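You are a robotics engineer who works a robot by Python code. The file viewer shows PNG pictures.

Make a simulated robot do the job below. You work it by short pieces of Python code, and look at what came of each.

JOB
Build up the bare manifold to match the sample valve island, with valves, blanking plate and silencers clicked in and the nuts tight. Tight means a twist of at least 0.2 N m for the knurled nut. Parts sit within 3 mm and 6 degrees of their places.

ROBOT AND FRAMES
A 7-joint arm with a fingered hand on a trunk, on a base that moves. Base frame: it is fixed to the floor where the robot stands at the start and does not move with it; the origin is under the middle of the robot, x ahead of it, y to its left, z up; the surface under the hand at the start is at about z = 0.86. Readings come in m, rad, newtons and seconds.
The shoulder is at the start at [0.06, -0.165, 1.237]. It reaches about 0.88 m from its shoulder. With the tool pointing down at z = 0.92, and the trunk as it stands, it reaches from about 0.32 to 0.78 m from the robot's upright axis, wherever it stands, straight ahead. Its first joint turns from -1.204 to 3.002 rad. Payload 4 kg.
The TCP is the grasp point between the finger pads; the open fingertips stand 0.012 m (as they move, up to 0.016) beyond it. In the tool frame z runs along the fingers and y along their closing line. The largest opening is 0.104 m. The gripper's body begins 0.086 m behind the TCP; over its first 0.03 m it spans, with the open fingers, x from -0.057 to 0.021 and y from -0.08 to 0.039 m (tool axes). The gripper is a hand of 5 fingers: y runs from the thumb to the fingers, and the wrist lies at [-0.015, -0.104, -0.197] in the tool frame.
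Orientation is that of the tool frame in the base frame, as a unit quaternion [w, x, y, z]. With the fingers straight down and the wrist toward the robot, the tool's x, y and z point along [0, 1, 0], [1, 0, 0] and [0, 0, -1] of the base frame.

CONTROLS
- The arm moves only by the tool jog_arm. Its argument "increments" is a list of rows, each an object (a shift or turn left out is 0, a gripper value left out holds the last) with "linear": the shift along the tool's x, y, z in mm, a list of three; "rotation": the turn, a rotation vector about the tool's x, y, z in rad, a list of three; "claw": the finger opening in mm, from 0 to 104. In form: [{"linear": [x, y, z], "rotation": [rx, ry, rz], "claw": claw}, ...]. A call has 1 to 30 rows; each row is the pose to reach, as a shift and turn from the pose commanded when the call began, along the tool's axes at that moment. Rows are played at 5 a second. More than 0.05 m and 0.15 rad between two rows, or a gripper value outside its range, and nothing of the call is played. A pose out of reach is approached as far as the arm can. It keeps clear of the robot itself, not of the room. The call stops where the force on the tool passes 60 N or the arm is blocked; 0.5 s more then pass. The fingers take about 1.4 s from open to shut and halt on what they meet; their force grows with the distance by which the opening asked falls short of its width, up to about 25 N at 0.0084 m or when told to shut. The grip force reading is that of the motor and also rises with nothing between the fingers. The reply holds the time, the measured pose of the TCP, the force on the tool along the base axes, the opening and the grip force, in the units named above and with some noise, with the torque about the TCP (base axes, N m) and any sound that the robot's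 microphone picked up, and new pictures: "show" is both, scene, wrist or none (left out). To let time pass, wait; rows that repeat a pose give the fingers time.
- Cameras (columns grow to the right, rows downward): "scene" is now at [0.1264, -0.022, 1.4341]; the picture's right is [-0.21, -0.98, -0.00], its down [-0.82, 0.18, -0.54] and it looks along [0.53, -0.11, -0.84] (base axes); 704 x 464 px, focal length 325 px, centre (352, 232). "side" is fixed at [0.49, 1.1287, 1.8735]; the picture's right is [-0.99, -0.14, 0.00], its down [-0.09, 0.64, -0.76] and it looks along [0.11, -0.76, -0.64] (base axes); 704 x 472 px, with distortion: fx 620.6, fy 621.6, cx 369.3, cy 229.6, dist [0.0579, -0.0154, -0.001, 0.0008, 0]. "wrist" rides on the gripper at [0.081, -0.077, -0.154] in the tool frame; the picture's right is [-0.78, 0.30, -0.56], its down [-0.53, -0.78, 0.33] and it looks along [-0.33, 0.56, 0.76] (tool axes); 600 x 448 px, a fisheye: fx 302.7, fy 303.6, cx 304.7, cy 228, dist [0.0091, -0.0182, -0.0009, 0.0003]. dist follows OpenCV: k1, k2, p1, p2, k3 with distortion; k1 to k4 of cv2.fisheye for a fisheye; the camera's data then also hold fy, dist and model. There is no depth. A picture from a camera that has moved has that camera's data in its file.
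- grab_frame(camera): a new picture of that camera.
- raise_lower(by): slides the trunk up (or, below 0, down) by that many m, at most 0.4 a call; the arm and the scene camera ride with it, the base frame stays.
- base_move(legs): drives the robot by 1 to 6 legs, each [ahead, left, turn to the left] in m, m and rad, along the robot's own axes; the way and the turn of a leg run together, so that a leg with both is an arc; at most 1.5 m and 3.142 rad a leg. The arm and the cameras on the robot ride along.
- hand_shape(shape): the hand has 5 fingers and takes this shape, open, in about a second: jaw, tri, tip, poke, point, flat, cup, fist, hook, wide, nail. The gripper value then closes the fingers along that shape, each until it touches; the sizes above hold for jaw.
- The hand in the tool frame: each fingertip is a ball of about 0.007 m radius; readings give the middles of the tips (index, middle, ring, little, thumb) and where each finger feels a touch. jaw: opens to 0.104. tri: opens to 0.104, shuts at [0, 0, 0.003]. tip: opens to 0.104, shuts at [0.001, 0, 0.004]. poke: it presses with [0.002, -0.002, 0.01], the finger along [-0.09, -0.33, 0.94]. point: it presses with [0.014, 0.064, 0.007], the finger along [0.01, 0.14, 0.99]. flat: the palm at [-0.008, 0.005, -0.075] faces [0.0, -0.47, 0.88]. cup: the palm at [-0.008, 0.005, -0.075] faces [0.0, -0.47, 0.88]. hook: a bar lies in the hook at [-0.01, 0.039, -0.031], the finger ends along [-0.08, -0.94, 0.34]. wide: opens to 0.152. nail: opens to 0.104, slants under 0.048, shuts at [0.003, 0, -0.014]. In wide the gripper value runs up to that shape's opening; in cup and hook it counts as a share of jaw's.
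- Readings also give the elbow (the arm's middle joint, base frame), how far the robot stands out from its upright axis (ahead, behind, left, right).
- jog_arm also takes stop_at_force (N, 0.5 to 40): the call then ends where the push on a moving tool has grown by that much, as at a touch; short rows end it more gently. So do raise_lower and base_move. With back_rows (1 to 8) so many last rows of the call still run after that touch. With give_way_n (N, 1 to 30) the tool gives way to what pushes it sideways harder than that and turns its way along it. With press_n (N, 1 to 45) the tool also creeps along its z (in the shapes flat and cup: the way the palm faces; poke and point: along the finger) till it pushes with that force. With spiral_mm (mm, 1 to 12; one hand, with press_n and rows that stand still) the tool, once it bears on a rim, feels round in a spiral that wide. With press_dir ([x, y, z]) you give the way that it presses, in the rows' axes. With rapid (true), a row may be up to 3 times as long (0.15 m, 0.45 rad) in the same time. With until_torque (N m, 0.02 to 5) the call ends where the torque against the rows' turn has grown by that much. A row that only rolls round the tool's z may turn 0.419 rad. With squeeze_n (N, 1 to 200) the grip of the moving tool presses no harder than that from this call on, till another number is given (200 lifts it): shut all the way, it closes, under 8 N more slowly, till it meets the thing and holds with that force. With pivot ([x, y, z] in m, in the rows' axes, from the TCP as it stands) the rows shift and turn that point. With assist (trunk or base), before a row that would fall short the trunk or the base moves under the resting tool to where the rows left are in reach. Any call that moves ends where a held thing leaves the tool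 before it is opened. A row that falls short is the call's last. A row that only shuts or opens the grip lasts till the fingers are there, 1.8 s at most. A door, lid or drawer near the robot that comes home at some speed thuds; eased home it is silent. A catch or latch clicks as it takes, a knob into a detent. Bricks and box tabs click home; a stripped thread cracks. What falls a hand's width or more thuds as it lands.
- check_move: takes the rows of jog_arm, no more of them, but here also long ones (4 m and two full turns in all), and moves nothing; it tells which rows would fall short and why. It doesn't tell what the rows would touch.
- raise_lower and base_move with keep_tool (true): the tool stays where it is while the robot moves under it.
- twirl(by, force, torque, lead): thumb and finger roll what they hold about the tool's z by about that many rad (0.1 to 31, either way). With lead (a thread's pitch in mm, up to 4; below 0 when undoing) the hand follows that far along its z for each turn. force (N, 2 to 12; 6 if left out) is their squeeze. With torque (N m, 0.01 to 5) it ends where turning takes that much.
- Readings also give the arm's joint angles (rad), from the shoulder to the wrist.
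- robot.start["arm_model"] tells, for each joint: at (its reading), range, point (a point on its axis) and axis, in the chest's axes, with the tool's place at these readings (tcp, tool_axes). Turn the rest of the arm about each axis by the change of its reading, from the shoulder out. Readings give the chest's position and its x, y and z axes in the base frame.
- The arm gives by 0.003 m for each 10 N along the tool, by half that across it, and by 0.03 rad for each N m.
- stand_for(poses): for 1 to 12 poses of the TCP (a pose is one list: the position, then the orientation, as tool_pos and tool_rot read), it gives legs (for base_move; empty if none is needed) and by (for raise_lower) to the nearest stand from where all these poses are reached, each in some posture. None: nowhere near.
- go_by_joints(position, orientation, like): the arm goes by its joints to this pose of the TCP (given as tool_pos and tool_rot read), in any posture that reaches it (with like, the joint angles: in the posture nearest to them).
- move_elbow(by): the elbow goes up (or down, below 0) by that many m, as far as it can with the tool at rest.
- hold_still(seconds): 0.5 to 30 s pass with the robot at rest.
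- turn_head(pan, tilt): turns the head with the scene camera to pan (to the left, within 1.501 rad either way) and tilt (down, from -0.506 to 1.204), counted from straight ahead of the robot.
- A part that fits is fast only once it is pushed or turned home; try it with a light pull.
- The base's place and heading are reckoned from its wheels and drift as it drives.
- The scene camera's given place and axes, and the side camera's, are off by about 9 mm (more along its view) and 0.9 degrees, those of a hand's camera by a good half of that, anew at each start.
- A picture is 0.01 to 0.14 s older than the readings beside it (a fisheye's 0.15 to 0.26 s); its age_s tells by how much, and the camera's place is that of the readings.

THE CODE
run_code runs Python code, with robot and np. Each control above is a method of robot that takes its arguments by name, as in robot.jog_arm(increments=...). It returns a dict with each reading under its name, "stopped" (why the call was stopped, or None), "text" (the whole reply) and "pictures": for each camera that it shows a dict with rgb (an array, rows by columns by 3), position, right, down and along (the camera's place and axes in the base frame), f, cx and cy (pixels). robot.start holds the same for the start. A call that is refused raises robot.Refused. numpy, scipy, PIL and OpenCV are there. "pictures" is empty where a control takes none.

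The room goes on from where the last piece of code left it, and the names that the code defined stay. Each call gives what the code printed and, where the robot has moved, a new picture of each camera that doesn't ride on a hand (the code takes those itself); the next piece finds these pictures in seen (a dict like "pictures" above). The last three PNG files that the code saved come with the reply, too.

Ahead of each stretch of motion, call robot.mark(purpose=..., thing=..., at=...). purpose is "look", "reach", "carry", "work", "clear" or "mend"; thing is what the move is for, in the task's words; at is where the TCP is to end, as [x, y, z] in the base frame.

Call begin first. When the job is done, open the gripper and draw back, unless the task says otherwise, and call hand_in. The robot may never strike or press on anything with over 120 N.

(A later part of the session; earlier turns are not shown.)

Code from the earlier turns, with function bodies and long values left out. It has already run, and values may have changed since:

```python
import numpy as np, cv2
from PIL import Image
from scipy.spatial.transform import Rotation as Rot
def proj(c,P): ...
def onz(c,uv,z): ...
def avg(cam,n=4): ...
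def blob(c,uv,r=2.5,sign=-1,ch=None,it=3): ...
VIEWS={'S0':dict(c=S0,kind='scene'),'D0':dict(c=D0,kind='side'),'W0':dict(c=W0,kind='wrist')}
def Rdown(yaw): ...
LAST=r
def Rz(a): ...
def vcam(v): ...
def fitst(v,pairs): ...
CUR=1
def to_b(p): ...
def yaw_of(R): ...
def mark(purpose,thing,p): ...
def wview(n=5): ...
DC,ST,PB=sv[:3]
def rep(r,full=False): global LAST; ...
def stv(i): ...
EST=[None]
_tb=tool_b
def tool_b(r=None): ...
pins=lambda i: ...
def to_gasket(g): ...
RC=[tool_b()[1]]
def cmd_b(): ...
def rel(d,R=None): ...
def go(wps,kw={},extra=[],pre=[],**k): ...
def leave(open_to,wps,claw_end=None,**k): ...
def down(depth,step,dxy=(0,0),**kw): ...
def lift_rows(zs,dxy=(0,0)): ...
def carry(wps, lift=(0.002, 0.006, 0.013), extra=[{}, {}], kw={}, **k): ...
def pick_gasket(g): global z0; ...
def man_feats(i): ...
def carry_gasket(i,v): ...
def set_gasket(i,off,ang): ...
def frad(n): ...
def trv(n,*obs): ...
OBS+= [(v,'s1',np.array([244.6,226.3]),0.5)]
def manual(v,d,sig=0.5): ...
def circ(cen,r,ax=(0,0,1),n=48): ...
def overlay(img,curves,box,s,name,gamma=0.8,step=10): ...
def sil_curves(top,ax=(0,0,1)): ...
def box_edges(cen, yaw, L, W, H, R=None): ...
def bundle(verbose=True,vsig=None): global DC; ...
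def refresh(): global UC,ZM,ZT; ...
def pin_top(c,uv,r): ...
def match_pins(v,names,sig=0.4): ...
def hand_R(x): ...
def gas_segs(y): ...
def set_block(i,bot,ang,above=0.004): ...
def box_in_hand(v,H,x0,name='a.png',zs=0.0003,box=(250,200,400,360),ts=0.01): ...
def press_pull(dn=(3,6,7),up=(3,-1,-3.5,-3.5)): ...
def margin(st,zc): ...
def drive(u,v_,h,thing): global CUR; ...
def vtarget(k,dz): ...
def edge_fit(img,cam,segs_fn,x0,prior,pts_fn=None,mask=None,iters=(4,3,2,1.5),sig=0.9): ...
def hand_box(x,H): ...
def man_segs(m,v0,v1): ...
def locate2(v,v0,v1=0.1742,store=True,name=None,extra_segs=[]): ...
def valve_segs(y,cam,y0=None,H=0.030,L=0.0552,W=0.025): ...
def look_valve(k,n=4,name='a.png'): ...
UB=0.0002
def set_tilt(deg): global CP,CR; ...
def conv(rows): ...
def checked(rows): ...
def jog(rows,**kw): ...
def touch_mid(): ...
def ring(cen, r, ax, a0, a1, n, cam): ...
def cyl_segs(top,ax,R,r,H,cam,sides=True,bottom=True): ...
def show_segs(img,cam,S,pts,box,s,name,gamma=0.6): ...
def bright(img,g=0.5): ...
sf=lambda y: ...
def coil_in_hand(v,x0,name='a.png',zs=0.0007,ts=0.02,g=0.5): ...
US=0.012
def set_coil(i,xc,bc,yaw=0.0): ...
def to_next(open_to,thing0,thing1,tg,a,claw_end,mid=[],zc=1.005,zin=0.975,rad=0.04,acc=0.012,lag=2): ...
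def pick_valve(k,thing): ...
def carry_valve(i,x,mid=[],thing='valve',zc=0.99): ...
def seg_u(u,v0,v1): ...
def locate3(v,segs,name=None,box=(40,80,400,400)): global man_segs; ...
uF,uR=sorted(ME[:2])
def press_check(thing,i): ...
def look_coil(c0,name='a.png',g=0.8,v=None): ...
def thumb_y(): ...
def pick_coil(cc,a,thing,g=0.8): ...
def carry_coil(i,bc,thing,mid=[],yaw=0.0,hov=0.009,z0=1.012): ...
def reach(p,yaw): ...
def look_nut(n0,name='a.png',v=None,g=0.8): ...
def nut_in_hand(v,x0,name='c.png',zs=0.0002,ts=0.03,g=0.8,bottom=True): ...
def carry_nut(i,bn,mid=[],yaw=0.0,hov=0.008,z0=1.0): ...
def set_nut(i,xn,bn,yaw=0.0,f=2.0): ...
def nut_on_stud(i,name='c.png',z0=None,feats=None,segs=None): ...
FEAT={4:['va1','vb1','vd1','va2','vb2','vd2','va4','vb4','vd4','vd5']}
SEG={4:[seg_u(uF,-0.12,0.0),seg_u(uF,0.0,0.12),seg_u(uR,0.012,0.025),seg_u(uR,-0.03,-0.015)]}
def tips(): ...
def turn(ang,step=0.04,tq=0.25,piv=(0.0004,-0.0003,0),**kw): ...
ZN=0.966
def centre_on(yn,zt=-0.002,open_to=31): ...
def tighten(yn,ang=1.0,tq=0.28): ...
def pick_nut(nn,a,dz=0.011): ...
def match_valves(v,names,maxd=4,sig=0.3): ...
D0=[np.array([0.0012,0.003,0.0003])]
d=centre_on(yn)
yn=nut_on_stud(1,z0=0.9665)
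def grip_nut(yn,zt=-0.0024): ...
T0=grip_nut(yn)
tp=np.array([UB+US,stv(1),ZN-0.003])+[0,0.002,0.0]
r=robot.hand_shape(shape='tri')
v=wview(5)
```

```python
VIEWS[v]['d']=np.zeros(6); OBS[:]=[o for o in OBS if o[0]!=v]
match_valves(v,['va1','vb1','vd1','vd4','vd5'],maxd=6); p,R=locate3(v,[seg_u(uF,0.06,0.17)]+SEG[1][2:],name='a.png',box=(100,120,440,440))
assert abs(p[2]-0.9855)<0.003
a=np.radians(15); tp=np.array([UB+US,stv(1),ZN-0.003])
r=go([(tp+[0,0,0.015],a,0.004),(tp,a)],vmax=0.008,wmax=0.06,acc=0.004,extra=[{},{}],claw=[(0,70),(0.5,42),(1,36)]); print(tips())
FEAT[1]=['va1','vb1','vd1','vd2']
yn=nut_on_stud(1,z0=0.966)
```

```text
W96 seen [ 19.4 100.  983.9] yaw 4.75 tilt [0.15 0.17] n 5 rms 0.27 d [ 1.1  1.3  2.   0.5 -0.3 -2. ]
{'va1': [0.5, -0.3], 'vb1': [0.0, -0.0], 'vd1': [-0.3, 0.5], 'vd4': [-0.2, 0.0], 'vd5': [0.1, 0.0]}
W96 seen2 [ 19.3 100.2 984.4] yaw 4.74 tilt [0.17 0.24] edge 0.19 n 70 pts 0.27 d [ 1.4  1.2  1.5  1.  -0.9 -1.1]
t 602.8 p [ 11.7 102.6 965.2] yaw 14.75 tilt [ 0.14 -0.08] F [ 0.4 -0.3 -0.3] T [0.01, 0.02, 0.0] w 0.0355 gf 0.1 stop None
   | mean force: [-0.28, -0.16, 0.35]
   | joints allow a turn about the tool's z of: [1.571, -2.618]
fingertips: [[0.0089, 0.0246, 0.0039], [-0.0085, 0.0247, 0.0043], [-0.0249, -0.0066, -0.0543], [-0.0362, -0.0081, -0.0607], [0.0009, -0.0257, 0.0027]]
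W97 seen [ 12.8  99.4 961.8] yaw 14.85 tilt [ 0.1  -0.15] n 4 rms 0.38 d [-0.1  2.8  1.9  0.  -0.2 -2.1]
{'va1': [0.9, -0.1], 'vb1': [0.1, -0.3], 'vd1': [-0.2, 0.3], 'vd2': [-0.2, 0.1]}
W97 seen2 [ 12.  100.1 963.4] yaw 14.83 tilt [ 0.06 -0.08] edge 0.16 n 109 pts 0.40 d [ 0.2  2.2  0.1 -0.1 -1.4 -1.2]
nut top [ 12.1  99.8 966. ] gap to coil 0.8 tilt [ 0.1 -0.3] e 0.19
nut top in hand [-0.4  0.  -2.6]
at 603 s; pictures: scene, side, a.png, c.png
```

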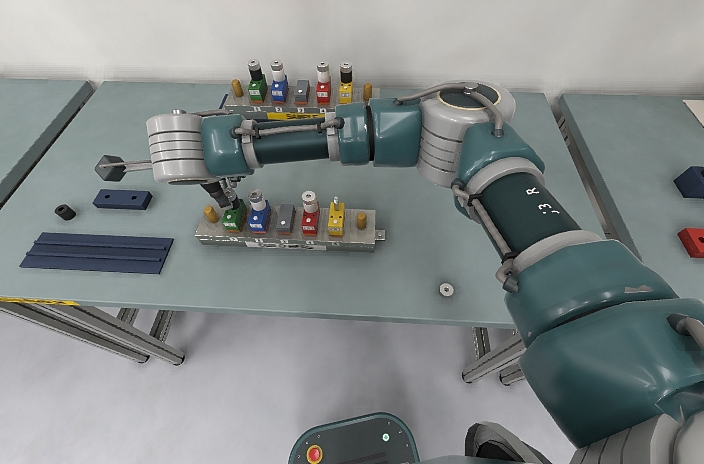

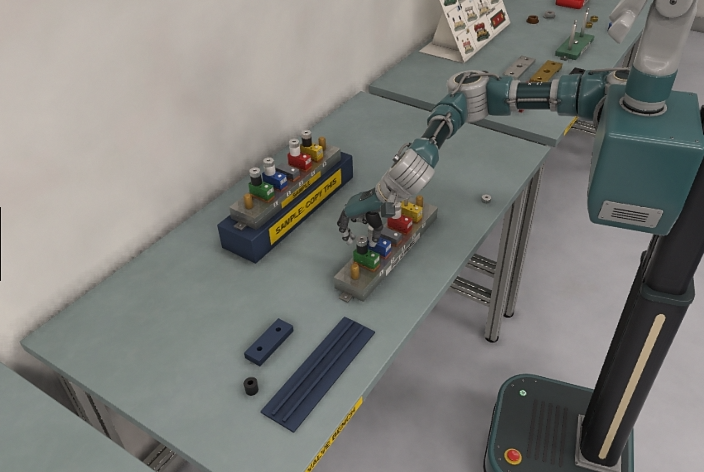

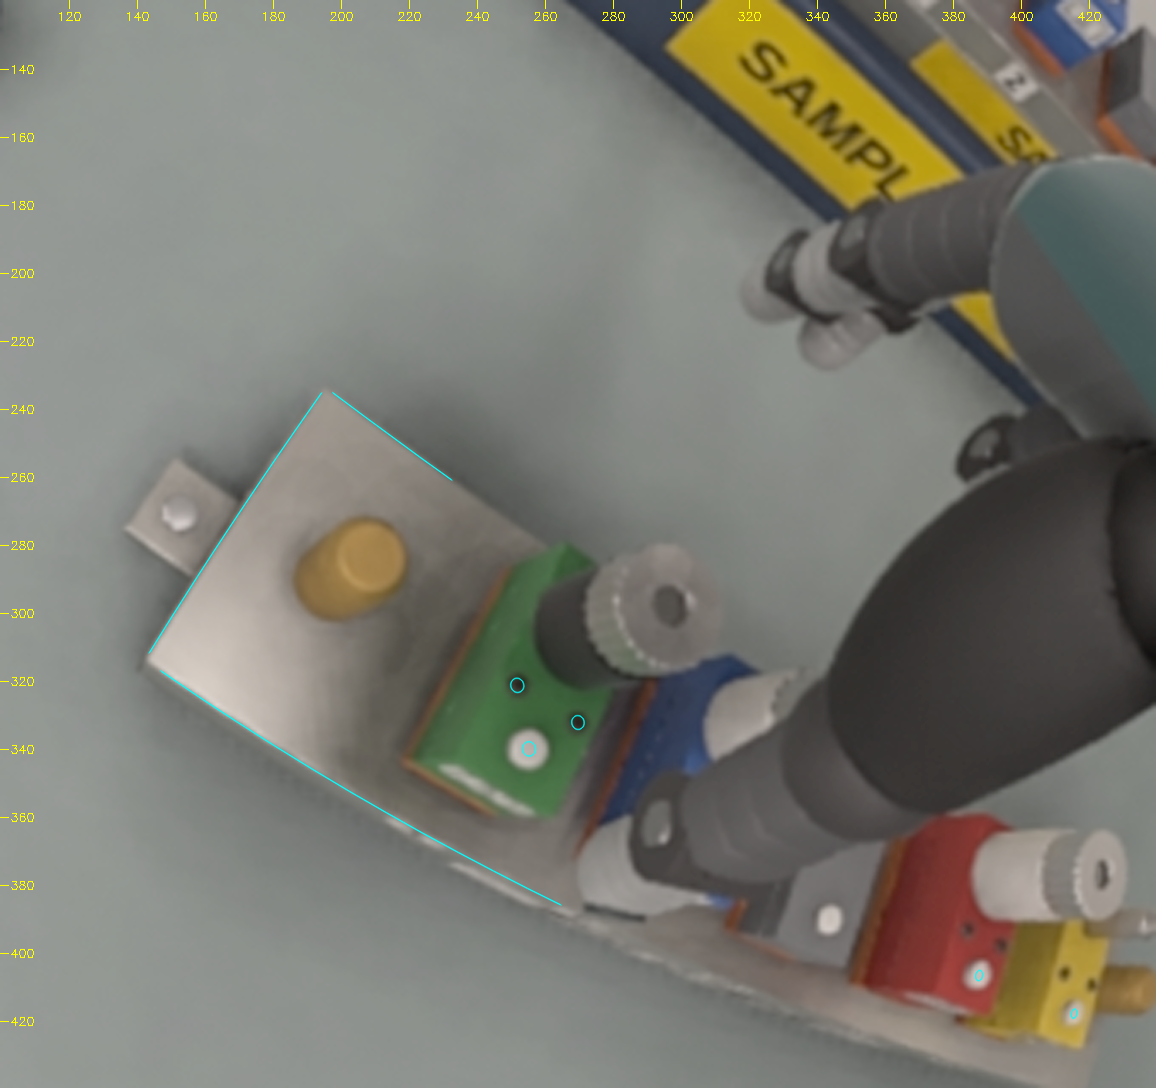

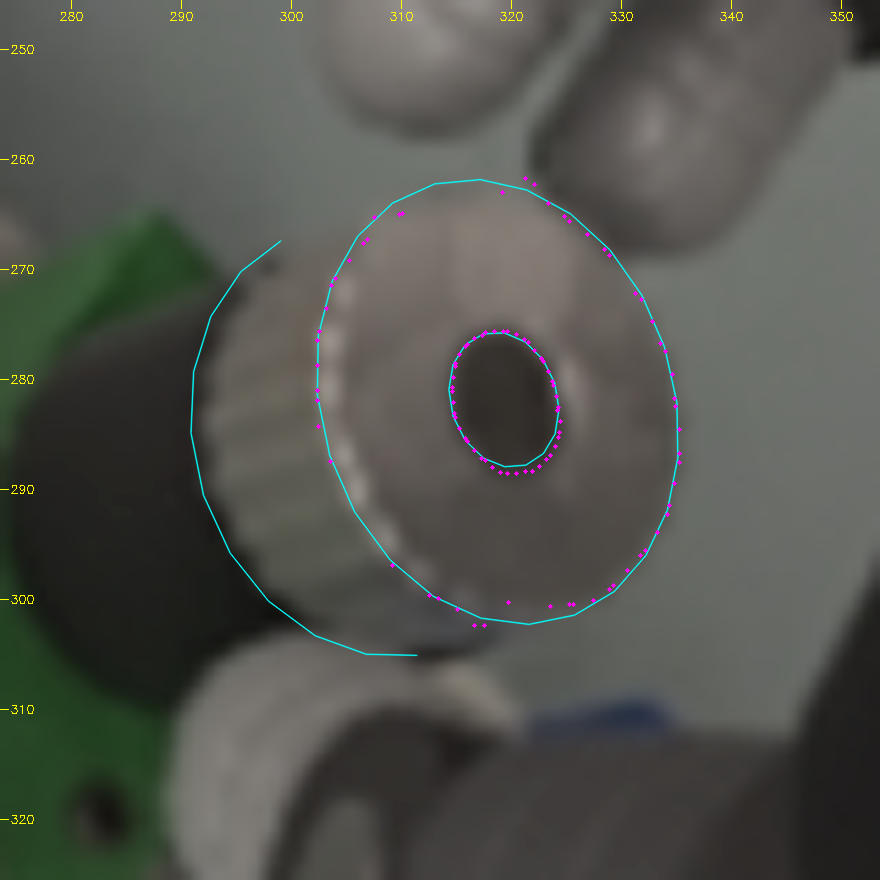

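```python
mark('work','knurled nut',(UB+US,stv(1),ZN-0.003))
r=jog([{'linear':[-0.4,0,0.3],'claw':0},{'linear':[-0.4,0,0.3]},{'linear':[-0.4,0,0.3]}],squeeze_n=200); print(tips(),r['ft_torque']); T0=r['ft_torque'][2]
assert r['grasp_force']>15 and r['width']>0.012
r=turn(0.35,0.025,max(0.03,0.22-T0),piv=(0,0,0))
Image.fromarray(avg('wrist',3)['rgb'][200:360,240:400]).resize((960,960),Image.BICUBIC).save('a.png')
```

```text
t 605.2 p [ 11.2 102.9 965. ] yaw 14.88 tilt [ 0.05 -0.11] F [-2.1  0.6  0.3] T [0.02, -0.02, 0.05] w 0.0152 gf 24.8 stop None
   | mean force: [-1.27, 0.94, 0.13]
   | touch: [[0.0051, 0.0097, 0.0033], [-0.0088, 0.0109, 0.0038], -, -, [0.0002, -0.0123, 0.0037]]
   | joints allow a turn about the tool's z of: [1.571, -2.618]
fingertips: [[0.0078, 0.0146, 0.004], [-0.009, 0.0149, 0.0046], [-0.0252, -0.0048, -0.0648], [-0.0354, -0.0063, -0.0695], [-0.0009, -0.0165, 0.003]] [0.02, -0.02, 0.05]
t 609.7 p [ 12.2 104.7 963.4] yaw -4.25 tilt [0.12 0.09] F [-2.4  5.8  1.1] T [0.01, 0.02, 0.18] w 0.0147 gf 25.2 stop None
   | touch: [[0.0049, 0.0102, 0.0035], [-0.009, 0.0115, 0.0047], -, -, [-0.0026, -0.012, 0.0017]]
   | joints allow a turn about the tool's z of: [1.222, -2.967]
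fingertips: [[0.0081, 0.0119, 0.0039], [-0.0111, 0.0152, 0.0038], [-0.0252, -0.0048, -0.0648], [-0.0377, -0.0054, -0.071], [-0.0018, -0.0157, 0.0019]] T [0.01, 0.02, 0.18]
at 610 s; pictures: scene, side, a.png
```

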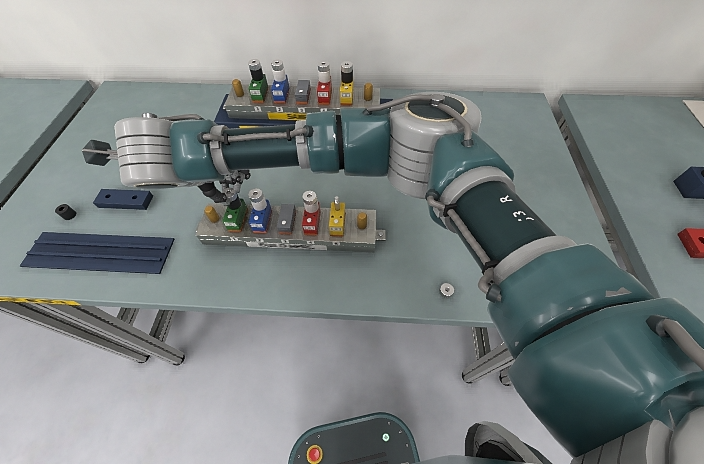

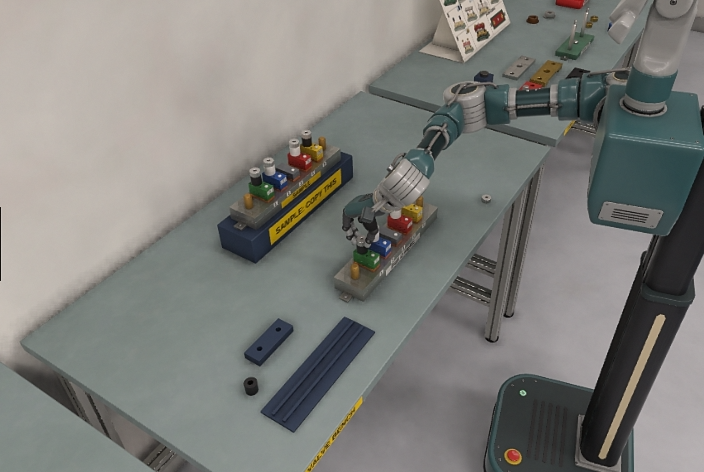

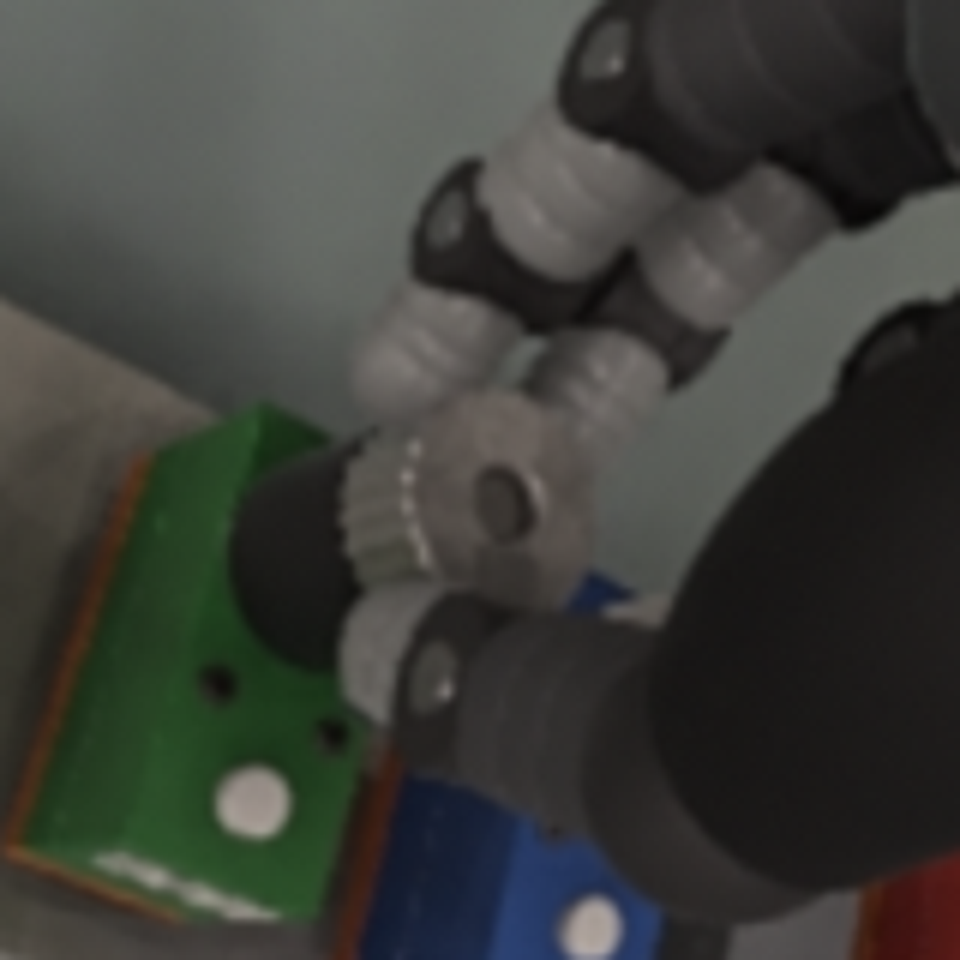

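```python
def turn2(ang,step,tq,shift=(0,0,0),n_sh=5):
    n=int(round(ang/step)); rows=[{'rotation':[0,0,step*(k+1)],'linear':[float(t)*min(1,(k+1)/n_sh) for t in shift]} for k in range(n)]
    r=jog(checked(rows),until_torque=tq); print(tips(),'T',r['ft_torque']); return r
r=turn2(0.26,0.02,0.10,shift=(-1.8,0,0))
Image.fromarray(avg('wrist',3)['rgb'][200:360,240:400]).resize((960,960),Image.BICUBIC).save('a.png')
```

```text
t 612.7 p [ 12.2 101.9 964.4] yaw -19.49 tilt [-0.07 -0.04] F [-0.2  3.3 -1. ] T [-0.02, -0.01, 0.24] w 0.0133 gf 25.7 stop None
   | touch: [[0.0085, 0.0085, 0.0022], [-0.009, 0.0101, 0.0026], -, -, [-0.0016, -0.0121, 0.0018]]
   | joints allow a turn about the tool's z of: [1.047, -3.316]
fingertips: [[0.0096, 0.012, 0.0031], [-0.0118, 0.0135, 0.0025], [-0.0252, -0.0048, -0.0648], [-0.0377, -0.0054, -0.071], [-0.0018, -0.0157, 0.0019]] T [-0.02, -0.01, 0.24]
at 613 s; pictures: scene, side, a.png
```

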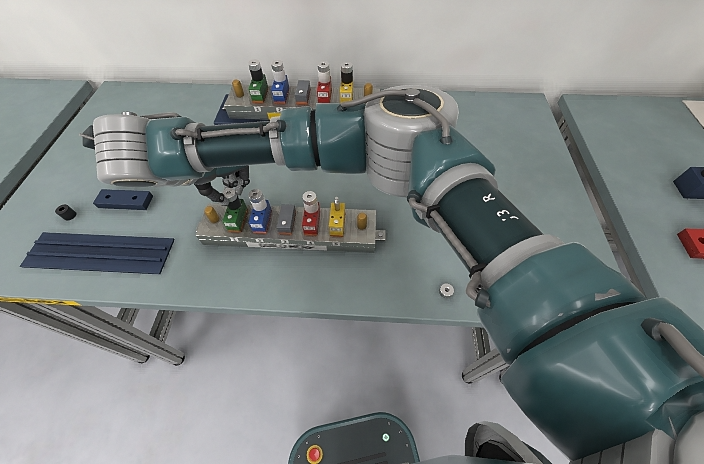

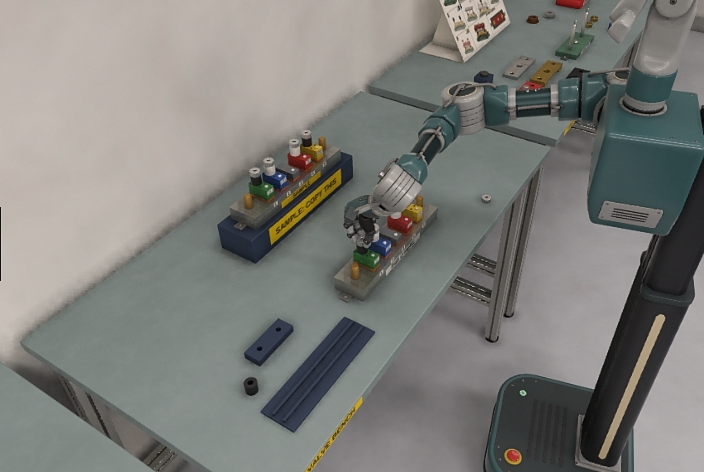

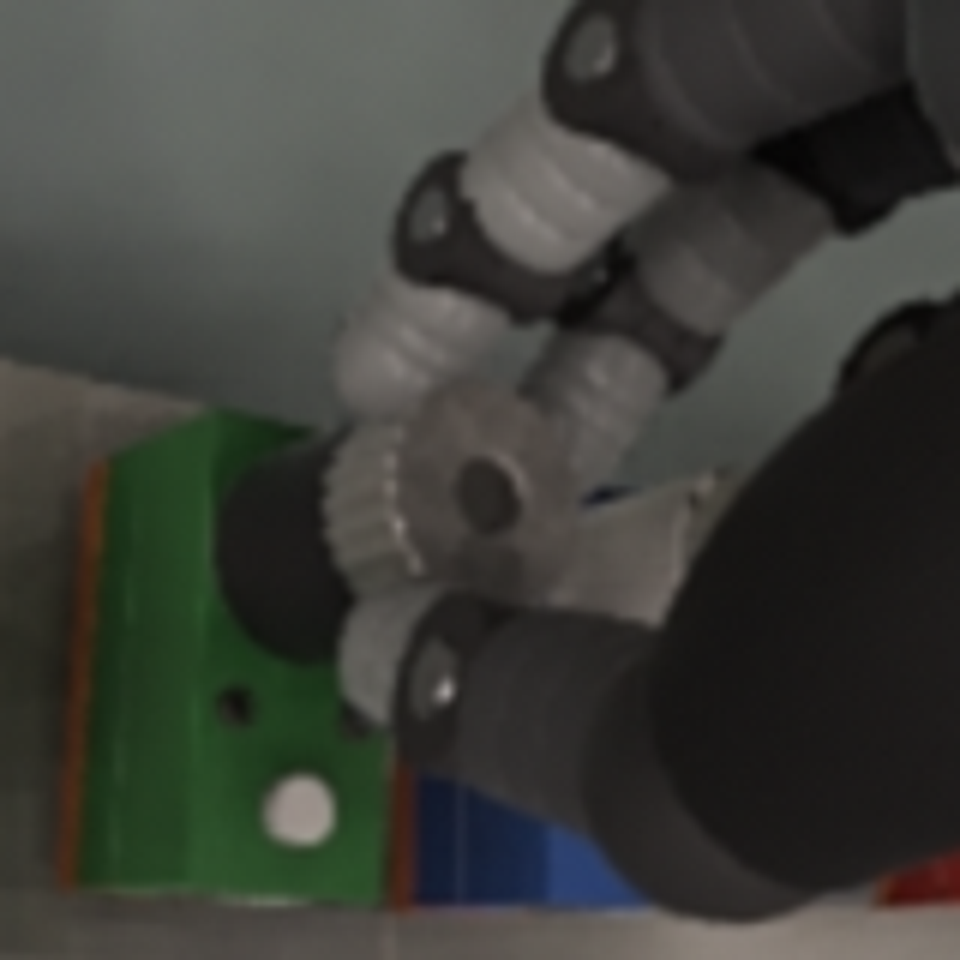

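```python
r=turn2(0.18,0.015,0.06,shift=(0,0,0.7))
print(r['ft_torque'])
Image.fromarray(avg('wrist',3)['rgb'][200:360,240:400]).resize((960,960),Image.BICUBIC).save('a.png')
```

```text
t 615.3 p [ 13.  102.4 962.7] yaw -25.69 tilt [-0.04 -0.46] F [-0.2  0.6  2.2] T [-0.02, 0.0, 0.31] w 0.0139 gf 25.4 stop stopped in row 9: the torque grew by the amount asked; the commanded pose is now the measured one
   | touch: [[0.0057, 0.01, 0.0019], [-0.0052, 0.0096, 0.0038], -, -, [0.0001, -0.0129, 0.0024]]
   | joints allow a turn about the tool's z of: [0.873, -3.316]
   | stopped in row 9: the torque grew by the amount asked; the commanded pose is now the measured one
fingertips: [[0.0086, 0.0124, 0.0026], [-0.0069, 0.0144, 0.0038], [-0.0252, -0.0048, -0.0648], [-0.0377, -0.0054, -0.071], [-0.0005, -0.0165, 0.0031]] T [-0.02, 0.0, 0.31]
[-0.02, 0.0, 0.31]
at 615 s; pictures: scene, side, a.png
```

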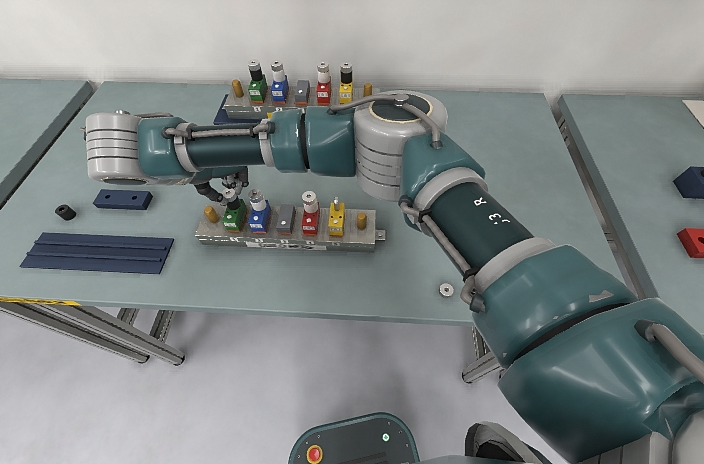

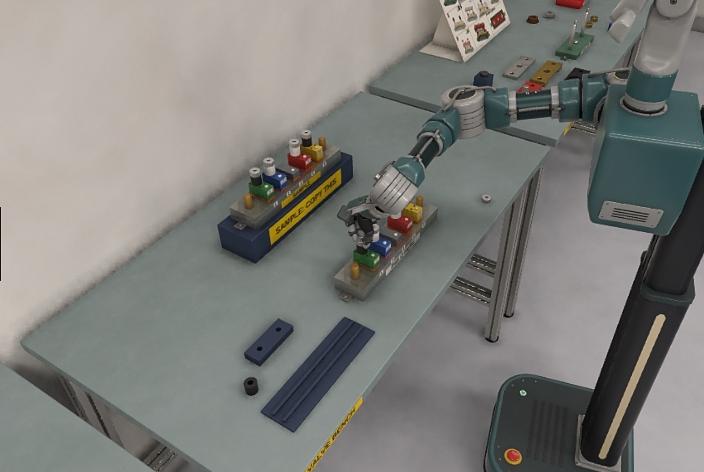

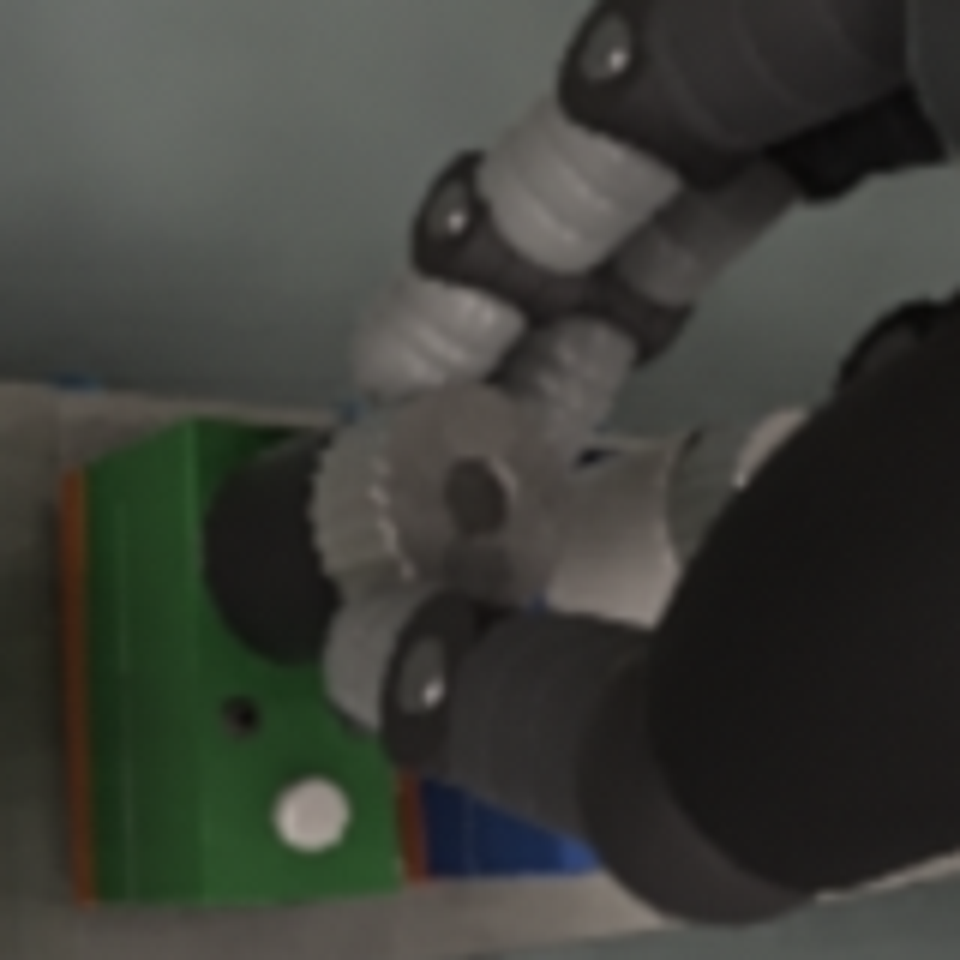

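```python
cur=np.array(LAST['robot x, y, heading']); b0=to_b(np.r_[cur[:2],0]); h0=cur[2]-ST[CUR][2]; print(b0,np.degrees(h0))
def sim_stand(u,v_,h,seq):
    p0,R0_=cmd_b(); dh=np.radians(h)-h0; rows=[]; y0=np.degrees(yaw_of(R0_)); pp=np.r_[p0[:2],1.01]; seq2=[(pp,y0)]
    for p,yw in seq:
        q=b0+Rz(-dh)@(np.array(p)-[u,v_,0]); yw=yw-np.degrees(dh)
        if np.linalg.norm(q[:2]-seq2[-1][0][:2])>0.05: seq2.append(((q+seq2[-1][0])/2,(yw+seq2[-1][1])/2))
        seq2.append((q,yw))
    for q,yw in seq2: rows.append({'linear':list(R0_.T@(q-p0)*1000),'rotation':list(Rot.from_matrix(R0_.T@Rdown(np.radians(yw))).as_rotvec())})
    return robot.check_move(increments=conv(rows))['text'].split('\n')[0][:200]
k1=PB['cK1']; nc=PB['nC']; s5=np.array([UB+US,stv(5),0.95])
Z=lambda p,z:np.r_[p[:2],z]
for st_ in [(-0.49,0.20,15),(-0.50,0.25,8),(-0.51,0.30,0)]:
    for yc in (0,-30):
        print(st_,yc,sim_stand(*st_,[(Z(k1,1.0),0),(Z(k1,0.879),0),(Z(k1,1.01),0),(Z(s5,1.01),0),(Z(s5,0.95),0),(Z(s5,1.0),0),(Z(nc,0.98),yc),(Z(nc,0.871),yc),(Z(nc,1.0),yc),(Z(s5,1.0),10),(Z(s5,0.963),10),(Z(s5,0.963),-25),(Z(s5,0.963),-60)]))
```

```text
[-0.4904 -0.1745  0.    ] 14.573045444884553
(-0.49, 0.2, 15) 0 every row is in reach
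(-0.49, 0.2, 15) -30 every row is in reach
(-0.5, 0.25, 8) 0 every row is in reach
(-0.5, 0.25, 8) -30 every row is in reach
(-0.51, 0.3, 0) 0 every row is in reach
(-0.51, 0.3, 0) -30 every row is in reach
at 615 s; pictures: scene, side
```

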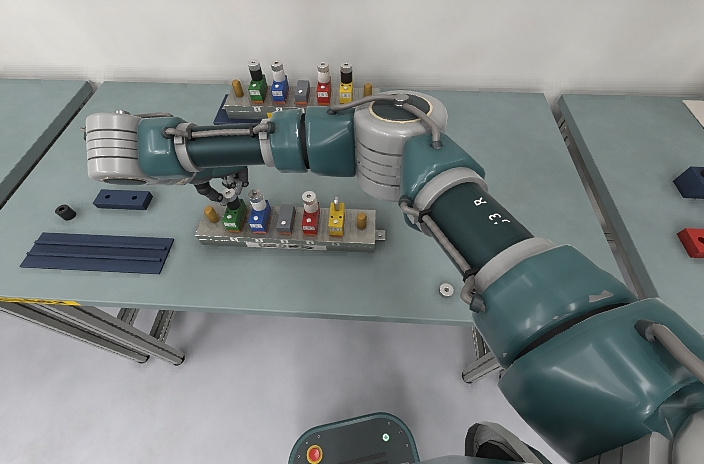

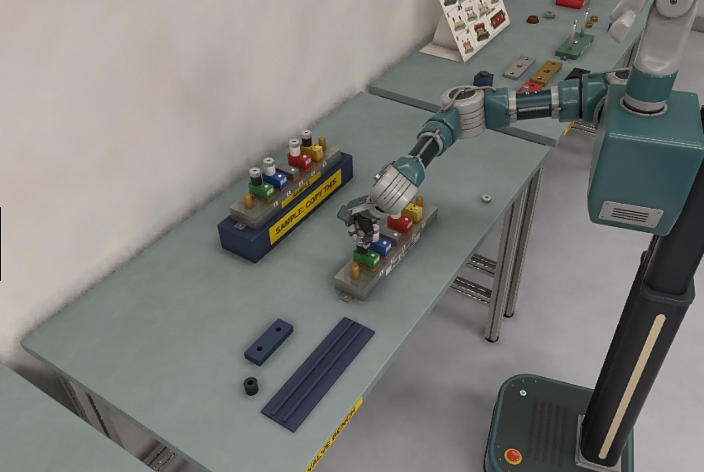

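```python
p,R=cmd_b(); mark('clear','knurled nut',np.r_[p[:2],1.01])
r=go([(np.r_[p[:2],0.985],R,0.01),(np.r_[p[:2],1.012],np.radians(5))],pre=[{'claw':35}],claw=[(0,35),(0.3,35),(1,46)],acc=0.012)
drive(-0.50,0.25,8,'black coil')
S=avg('scene',4); VIEWS['S9']=dict(c=S,kind='scene',st=CUR,d=np.zeros(6)); cs=vcam('S9')
names=['vd1','vd2','vd4','vd5','nC','s1','s2','cK1','bL','dG','dB','dR','dY','dP']
_=overlay(cs,[proj(cs,circ(PB[n],0.004)) for n in names],(100,40,704,400),2,'a.png',step=50)
v=wview(4); c=vcam(v); _=overlay(c,[proj(c,circ(PB[n],0.004)) for n in ('s1','s2','cK1','bL','vd1')],(0,0,600,448),2,'b.png',step=50)
```

```text
t 618.9 p [  11.3  101.  1012.7] yaw 4.55 tilt [-0.08 -0.07] F [ 0.4 -0.3  0.8] T [-0.02, 0.02, 0.0] w 0.0448 gf 0.1 stop None
   | joints allow a turn about the tool's z of: [1.571, -2.967]
[0.07368337800081376, 0.41842343217209066, -0.11472128489645073] [0.03   0.4662 1.0127]
t 621.8 p [  34.5  467.8 1013.4] yaw -2.28 tilt [-0.04 -0.04] F [0.  0.  0.7] T [0.03, -0.01, 0.0] w 0.0448 gf 0.1 stop None
[0.2582, 0.4566, -0.292]
at 622 s; pictures: scene, side, a.png, b.png
```

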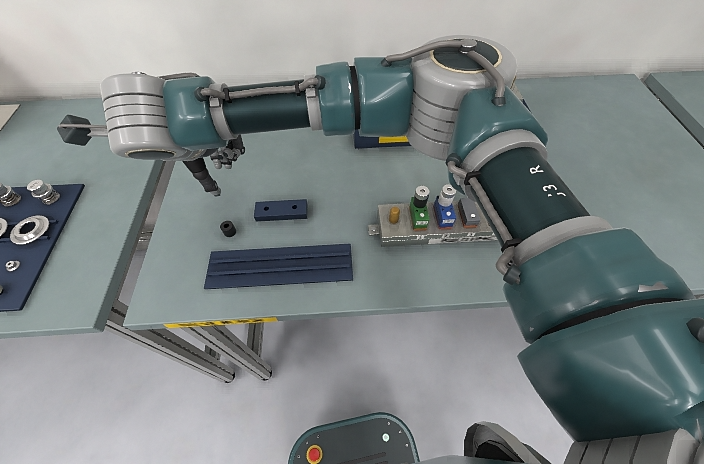

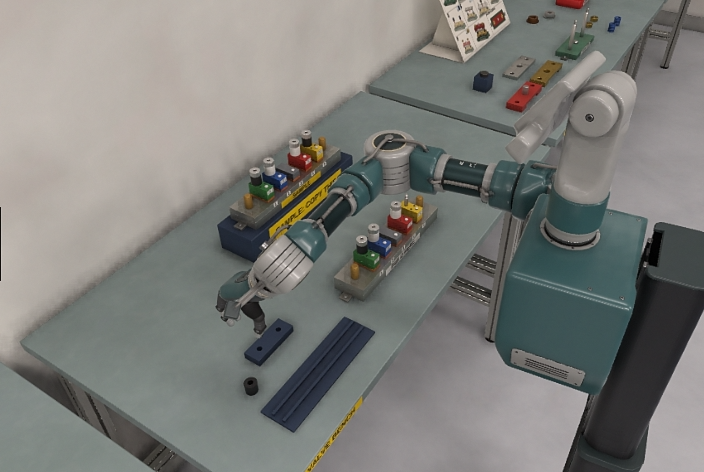

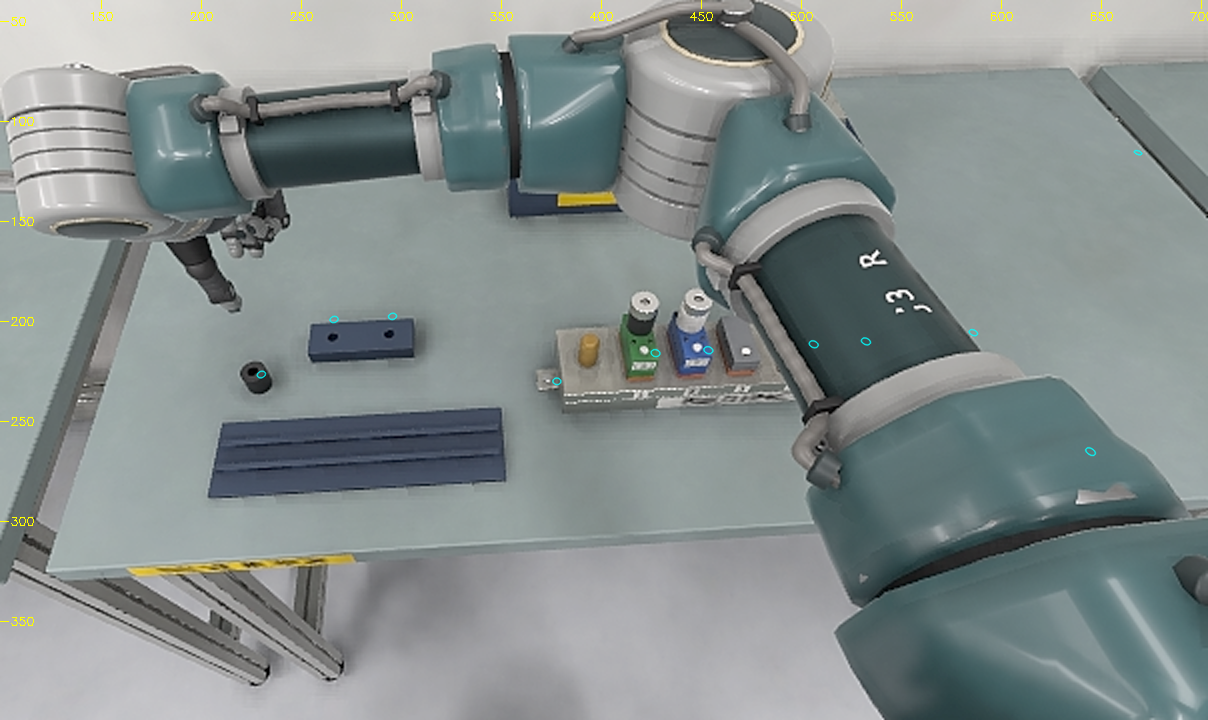

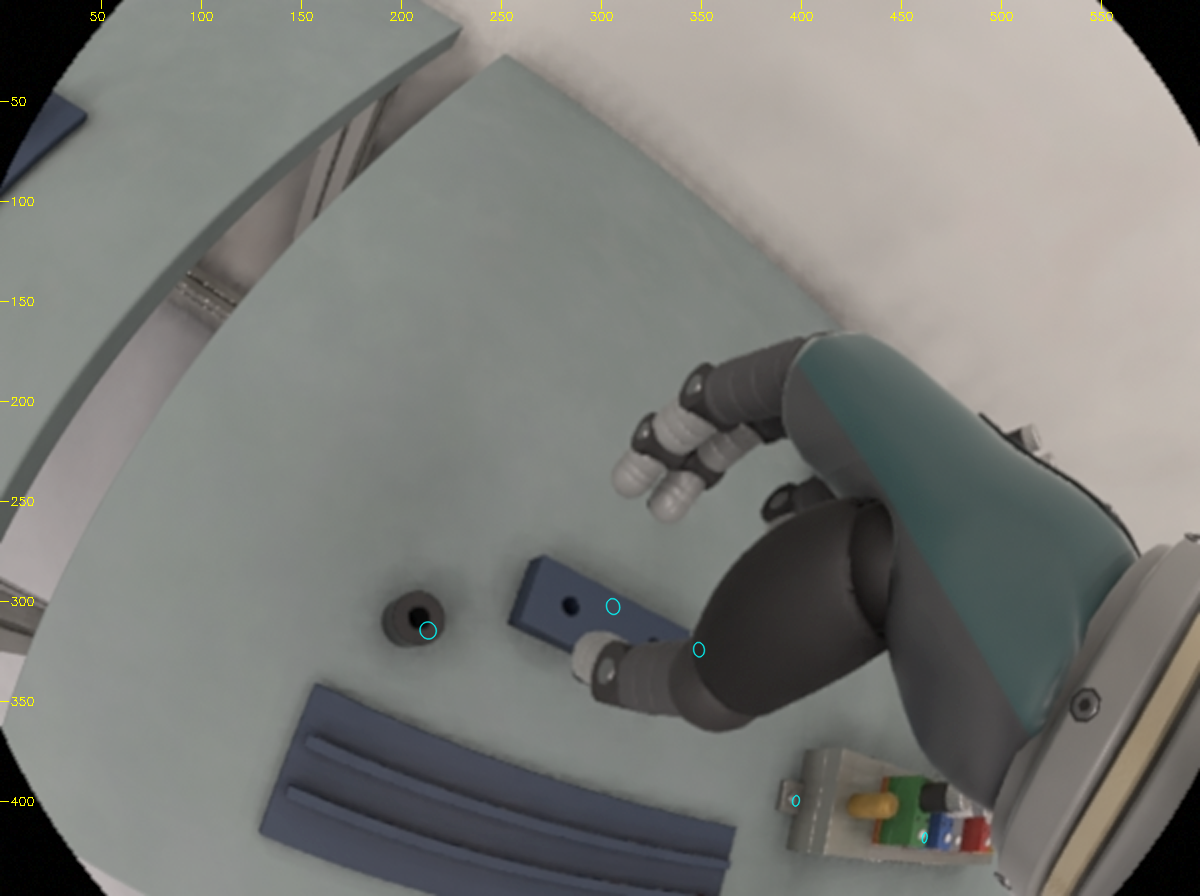

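```python
prs=[('vd1',blob(cs,(421.5,214.3),2.6,1,0,it=4)),('vd2',blob(cs,(448,213),2.6,1,0,it=4)),('cK1',blob(cs,(226.0,225.3),2.6,-1,None,it=4))]
print(prs, ST[CUR]); st0=ST[CUR].copy()
print(fitst('S9',prs),ST[CUR]-st0); RC[0]=_tb()[1]; EST[0]=None; D0[0]=np.zeros(3)
c=vcam(v); print(proj(c,PB['cK1']),blob(c,(209.5,308),4,-1,None,it=4),proj(c,PB['vd1']),tool_b()[0])
q=onz(c,blob(c,(209.5,308),4,-1,None,it=4),0.8837)[0]; print(q)
a=0.0; c0=q.copy(); tg=np.r_[c0[:2],0.904]; mark('reach','black coil',tg)
r=go([(tg+[0,0,0.04],a,0.03),(tg,a)],acc=0.01,extra=[{},{}])
cc=look_coil(c0,g=0.5)
```

```text
[('vd1', array([421.6965, 214.4961])), ('vd2', array([448.2643, 213.2066])), ('cK1', array([225.8426, 225.3688]))] [ 0.598   0.0133 -0.4353]
[ 0.1487  0.088  -0.0625 -0.0818 -0.094  -0.0404] [ 0.0076  0.0069 -0.0002]
[[206.3166 306.4336]] [207.6145 308.9052] [[459.6572 415.5648]] [0.0304 0.4583 1.0134]
[0.0154 0.4835 0.8837]
t 624.1 p [ 16.9 484.2 904.7] yaw -0.01 tilt [ 0.22 -0.03] F [-0.5 -0.3  0.9] T [-0.02, 0.0, -0.03] w 0.0448 gf 0.0 stop None
   | mean force: [0.48, 0.07, -0.15]
   | joints allow a turn about the tool's z of: [1.222, -2.618]
coil [ 16.2 487.2 883.7] off [0.8 3.7 0. ] R [12.58  5.22] e 0.15
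at 624 s; pictures: scene, side, a.png
```

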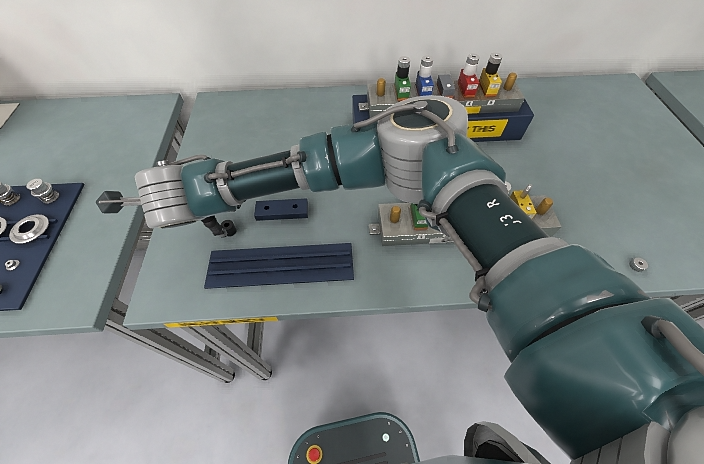

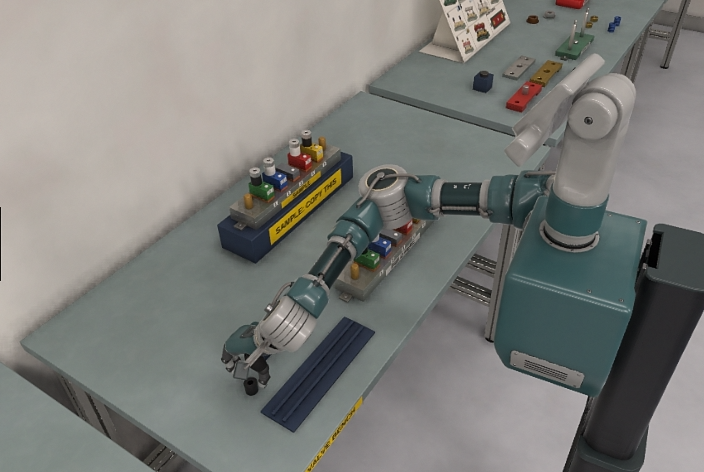

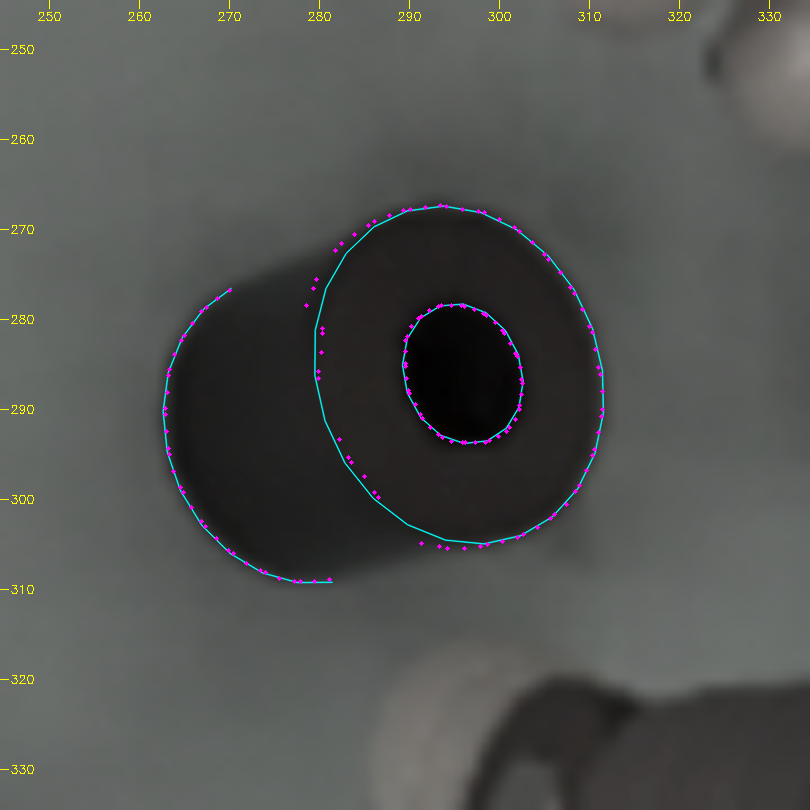

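```python
print(LAST['elbow'])
xc,bc=pick_coil(cc,a,'black coil',g=0.5); print(LAST['elbow'])
```

```text
[0.5875, 0.2005, 1.1569]
t 627.4 p [ 15.1 485.4 877.5] yaw -0.06 tilt [ 0.17 -0.14] F [0.6 0.7 0. ] T [-0.01, -0.02, -0.01] w 0.019 gf 11.2 stop None
   | mean force: [-0.12, -0.02, -0.16]
   | touch: [[0.0065, 0.012, 0.0042], [-0.0065, 0.0105, 0.0038], -, -, [0.0007, -0.012, 0.0011]]
   | joints allow a turn about the tool's z of: [1.047, -1.222]
['fingertips: [[0.0087, 0.0147, 0.0037], [-0.0094, 0.0141, 0.0023], [-0.0253, -0.008, -0.0614], [-0.0354, -0.0079, -0.0658], [-0.0002, -0.0167, 0.0026]]'] thumb says y 0.0008500000000000001
coil top [ 0.67  0.51 -6.21] tilt [1.31 0.62] bottom [ 0.13  0.26 17.48] e 0.19 142
[0.5854, 0.2034, 1.1461]
at 627 s; pictures: scene, side, a.png
```

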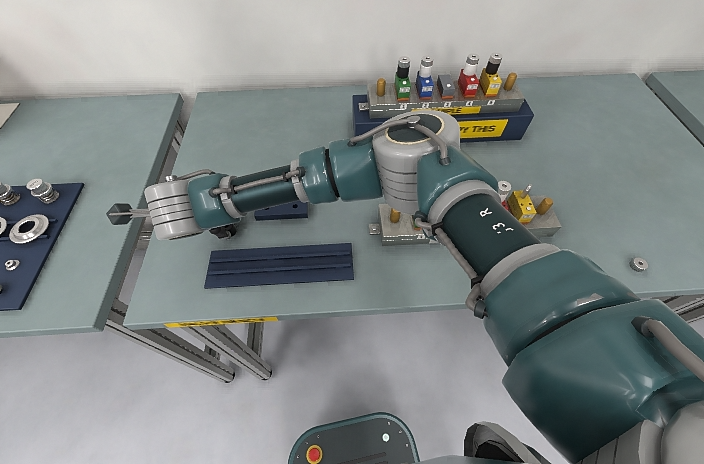

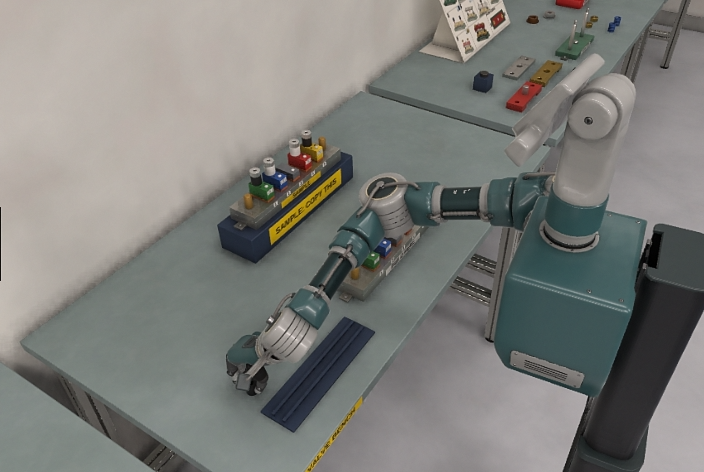

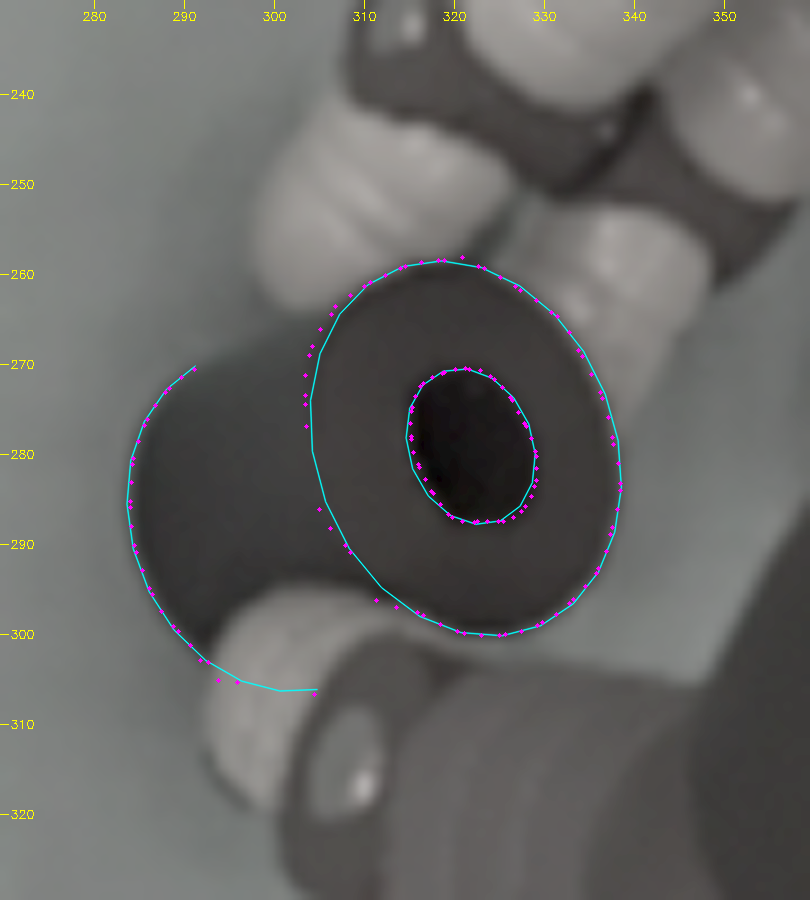

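```python
v=carry_coil(5,bc,'black coil',mid=[((0.014,0.22,1.02),0.0,0.08)],z0=0.98,hov=0.010)
xc,bc=coil_in_hand(v,xc[:3]+[0,0,0.0002],name='c.png',g=0.5,zs=0.00015); print(thumb_y()+0.01285)
c=vcam(v); Image.fromarray(c['rgb']).resize((1200,896)).save('b.png')
FEAT[5]=['va2','vb2','vd2','va4','vb4','vd4','va5','vb5','vd5']; SEG[5]=[seg_u(uF,-0.17,-0.05),seg_u(uF,-0.05,0.07),seg_u(uR,0.012,0.025),seg_u(uR,-0.028,-0.015)]
_=overlay(c,[proj(c,circ(PB[n],0.002)) for n in FEAT[5]],(40,80,400,400),3.4,'a.png',gamma=0.7,step=20)
```

```text
t 633.3 p [ 11.7 -98.1 991.1] yaw -0.12 tilt [-0.35 -0.03] F [-0.5  0.6 -0.8] T [-0.02, -0.02, -0.01] w 0.0181 gf 11.7 stop None
   | mean force: [0.0, -0.12, -0.2]
   | touch: [[0.0059, 0.0125, 0.0038], [-0.0062, 0.0111, 0.0033], -, -, [-0.0003, -0.0122, 0.0028]]
   | joints allow a turn about the tool's z of: [2.443, -3.316]
coil top [ 0.42  0.38 -5.97] tilt [0.66 1.36] bottom [ 0.15 -0.18 17.72] e 0.29 145
0.0006499999999999995
at 633 s; pictures: scene, side, c.png, b.png, a.png
```

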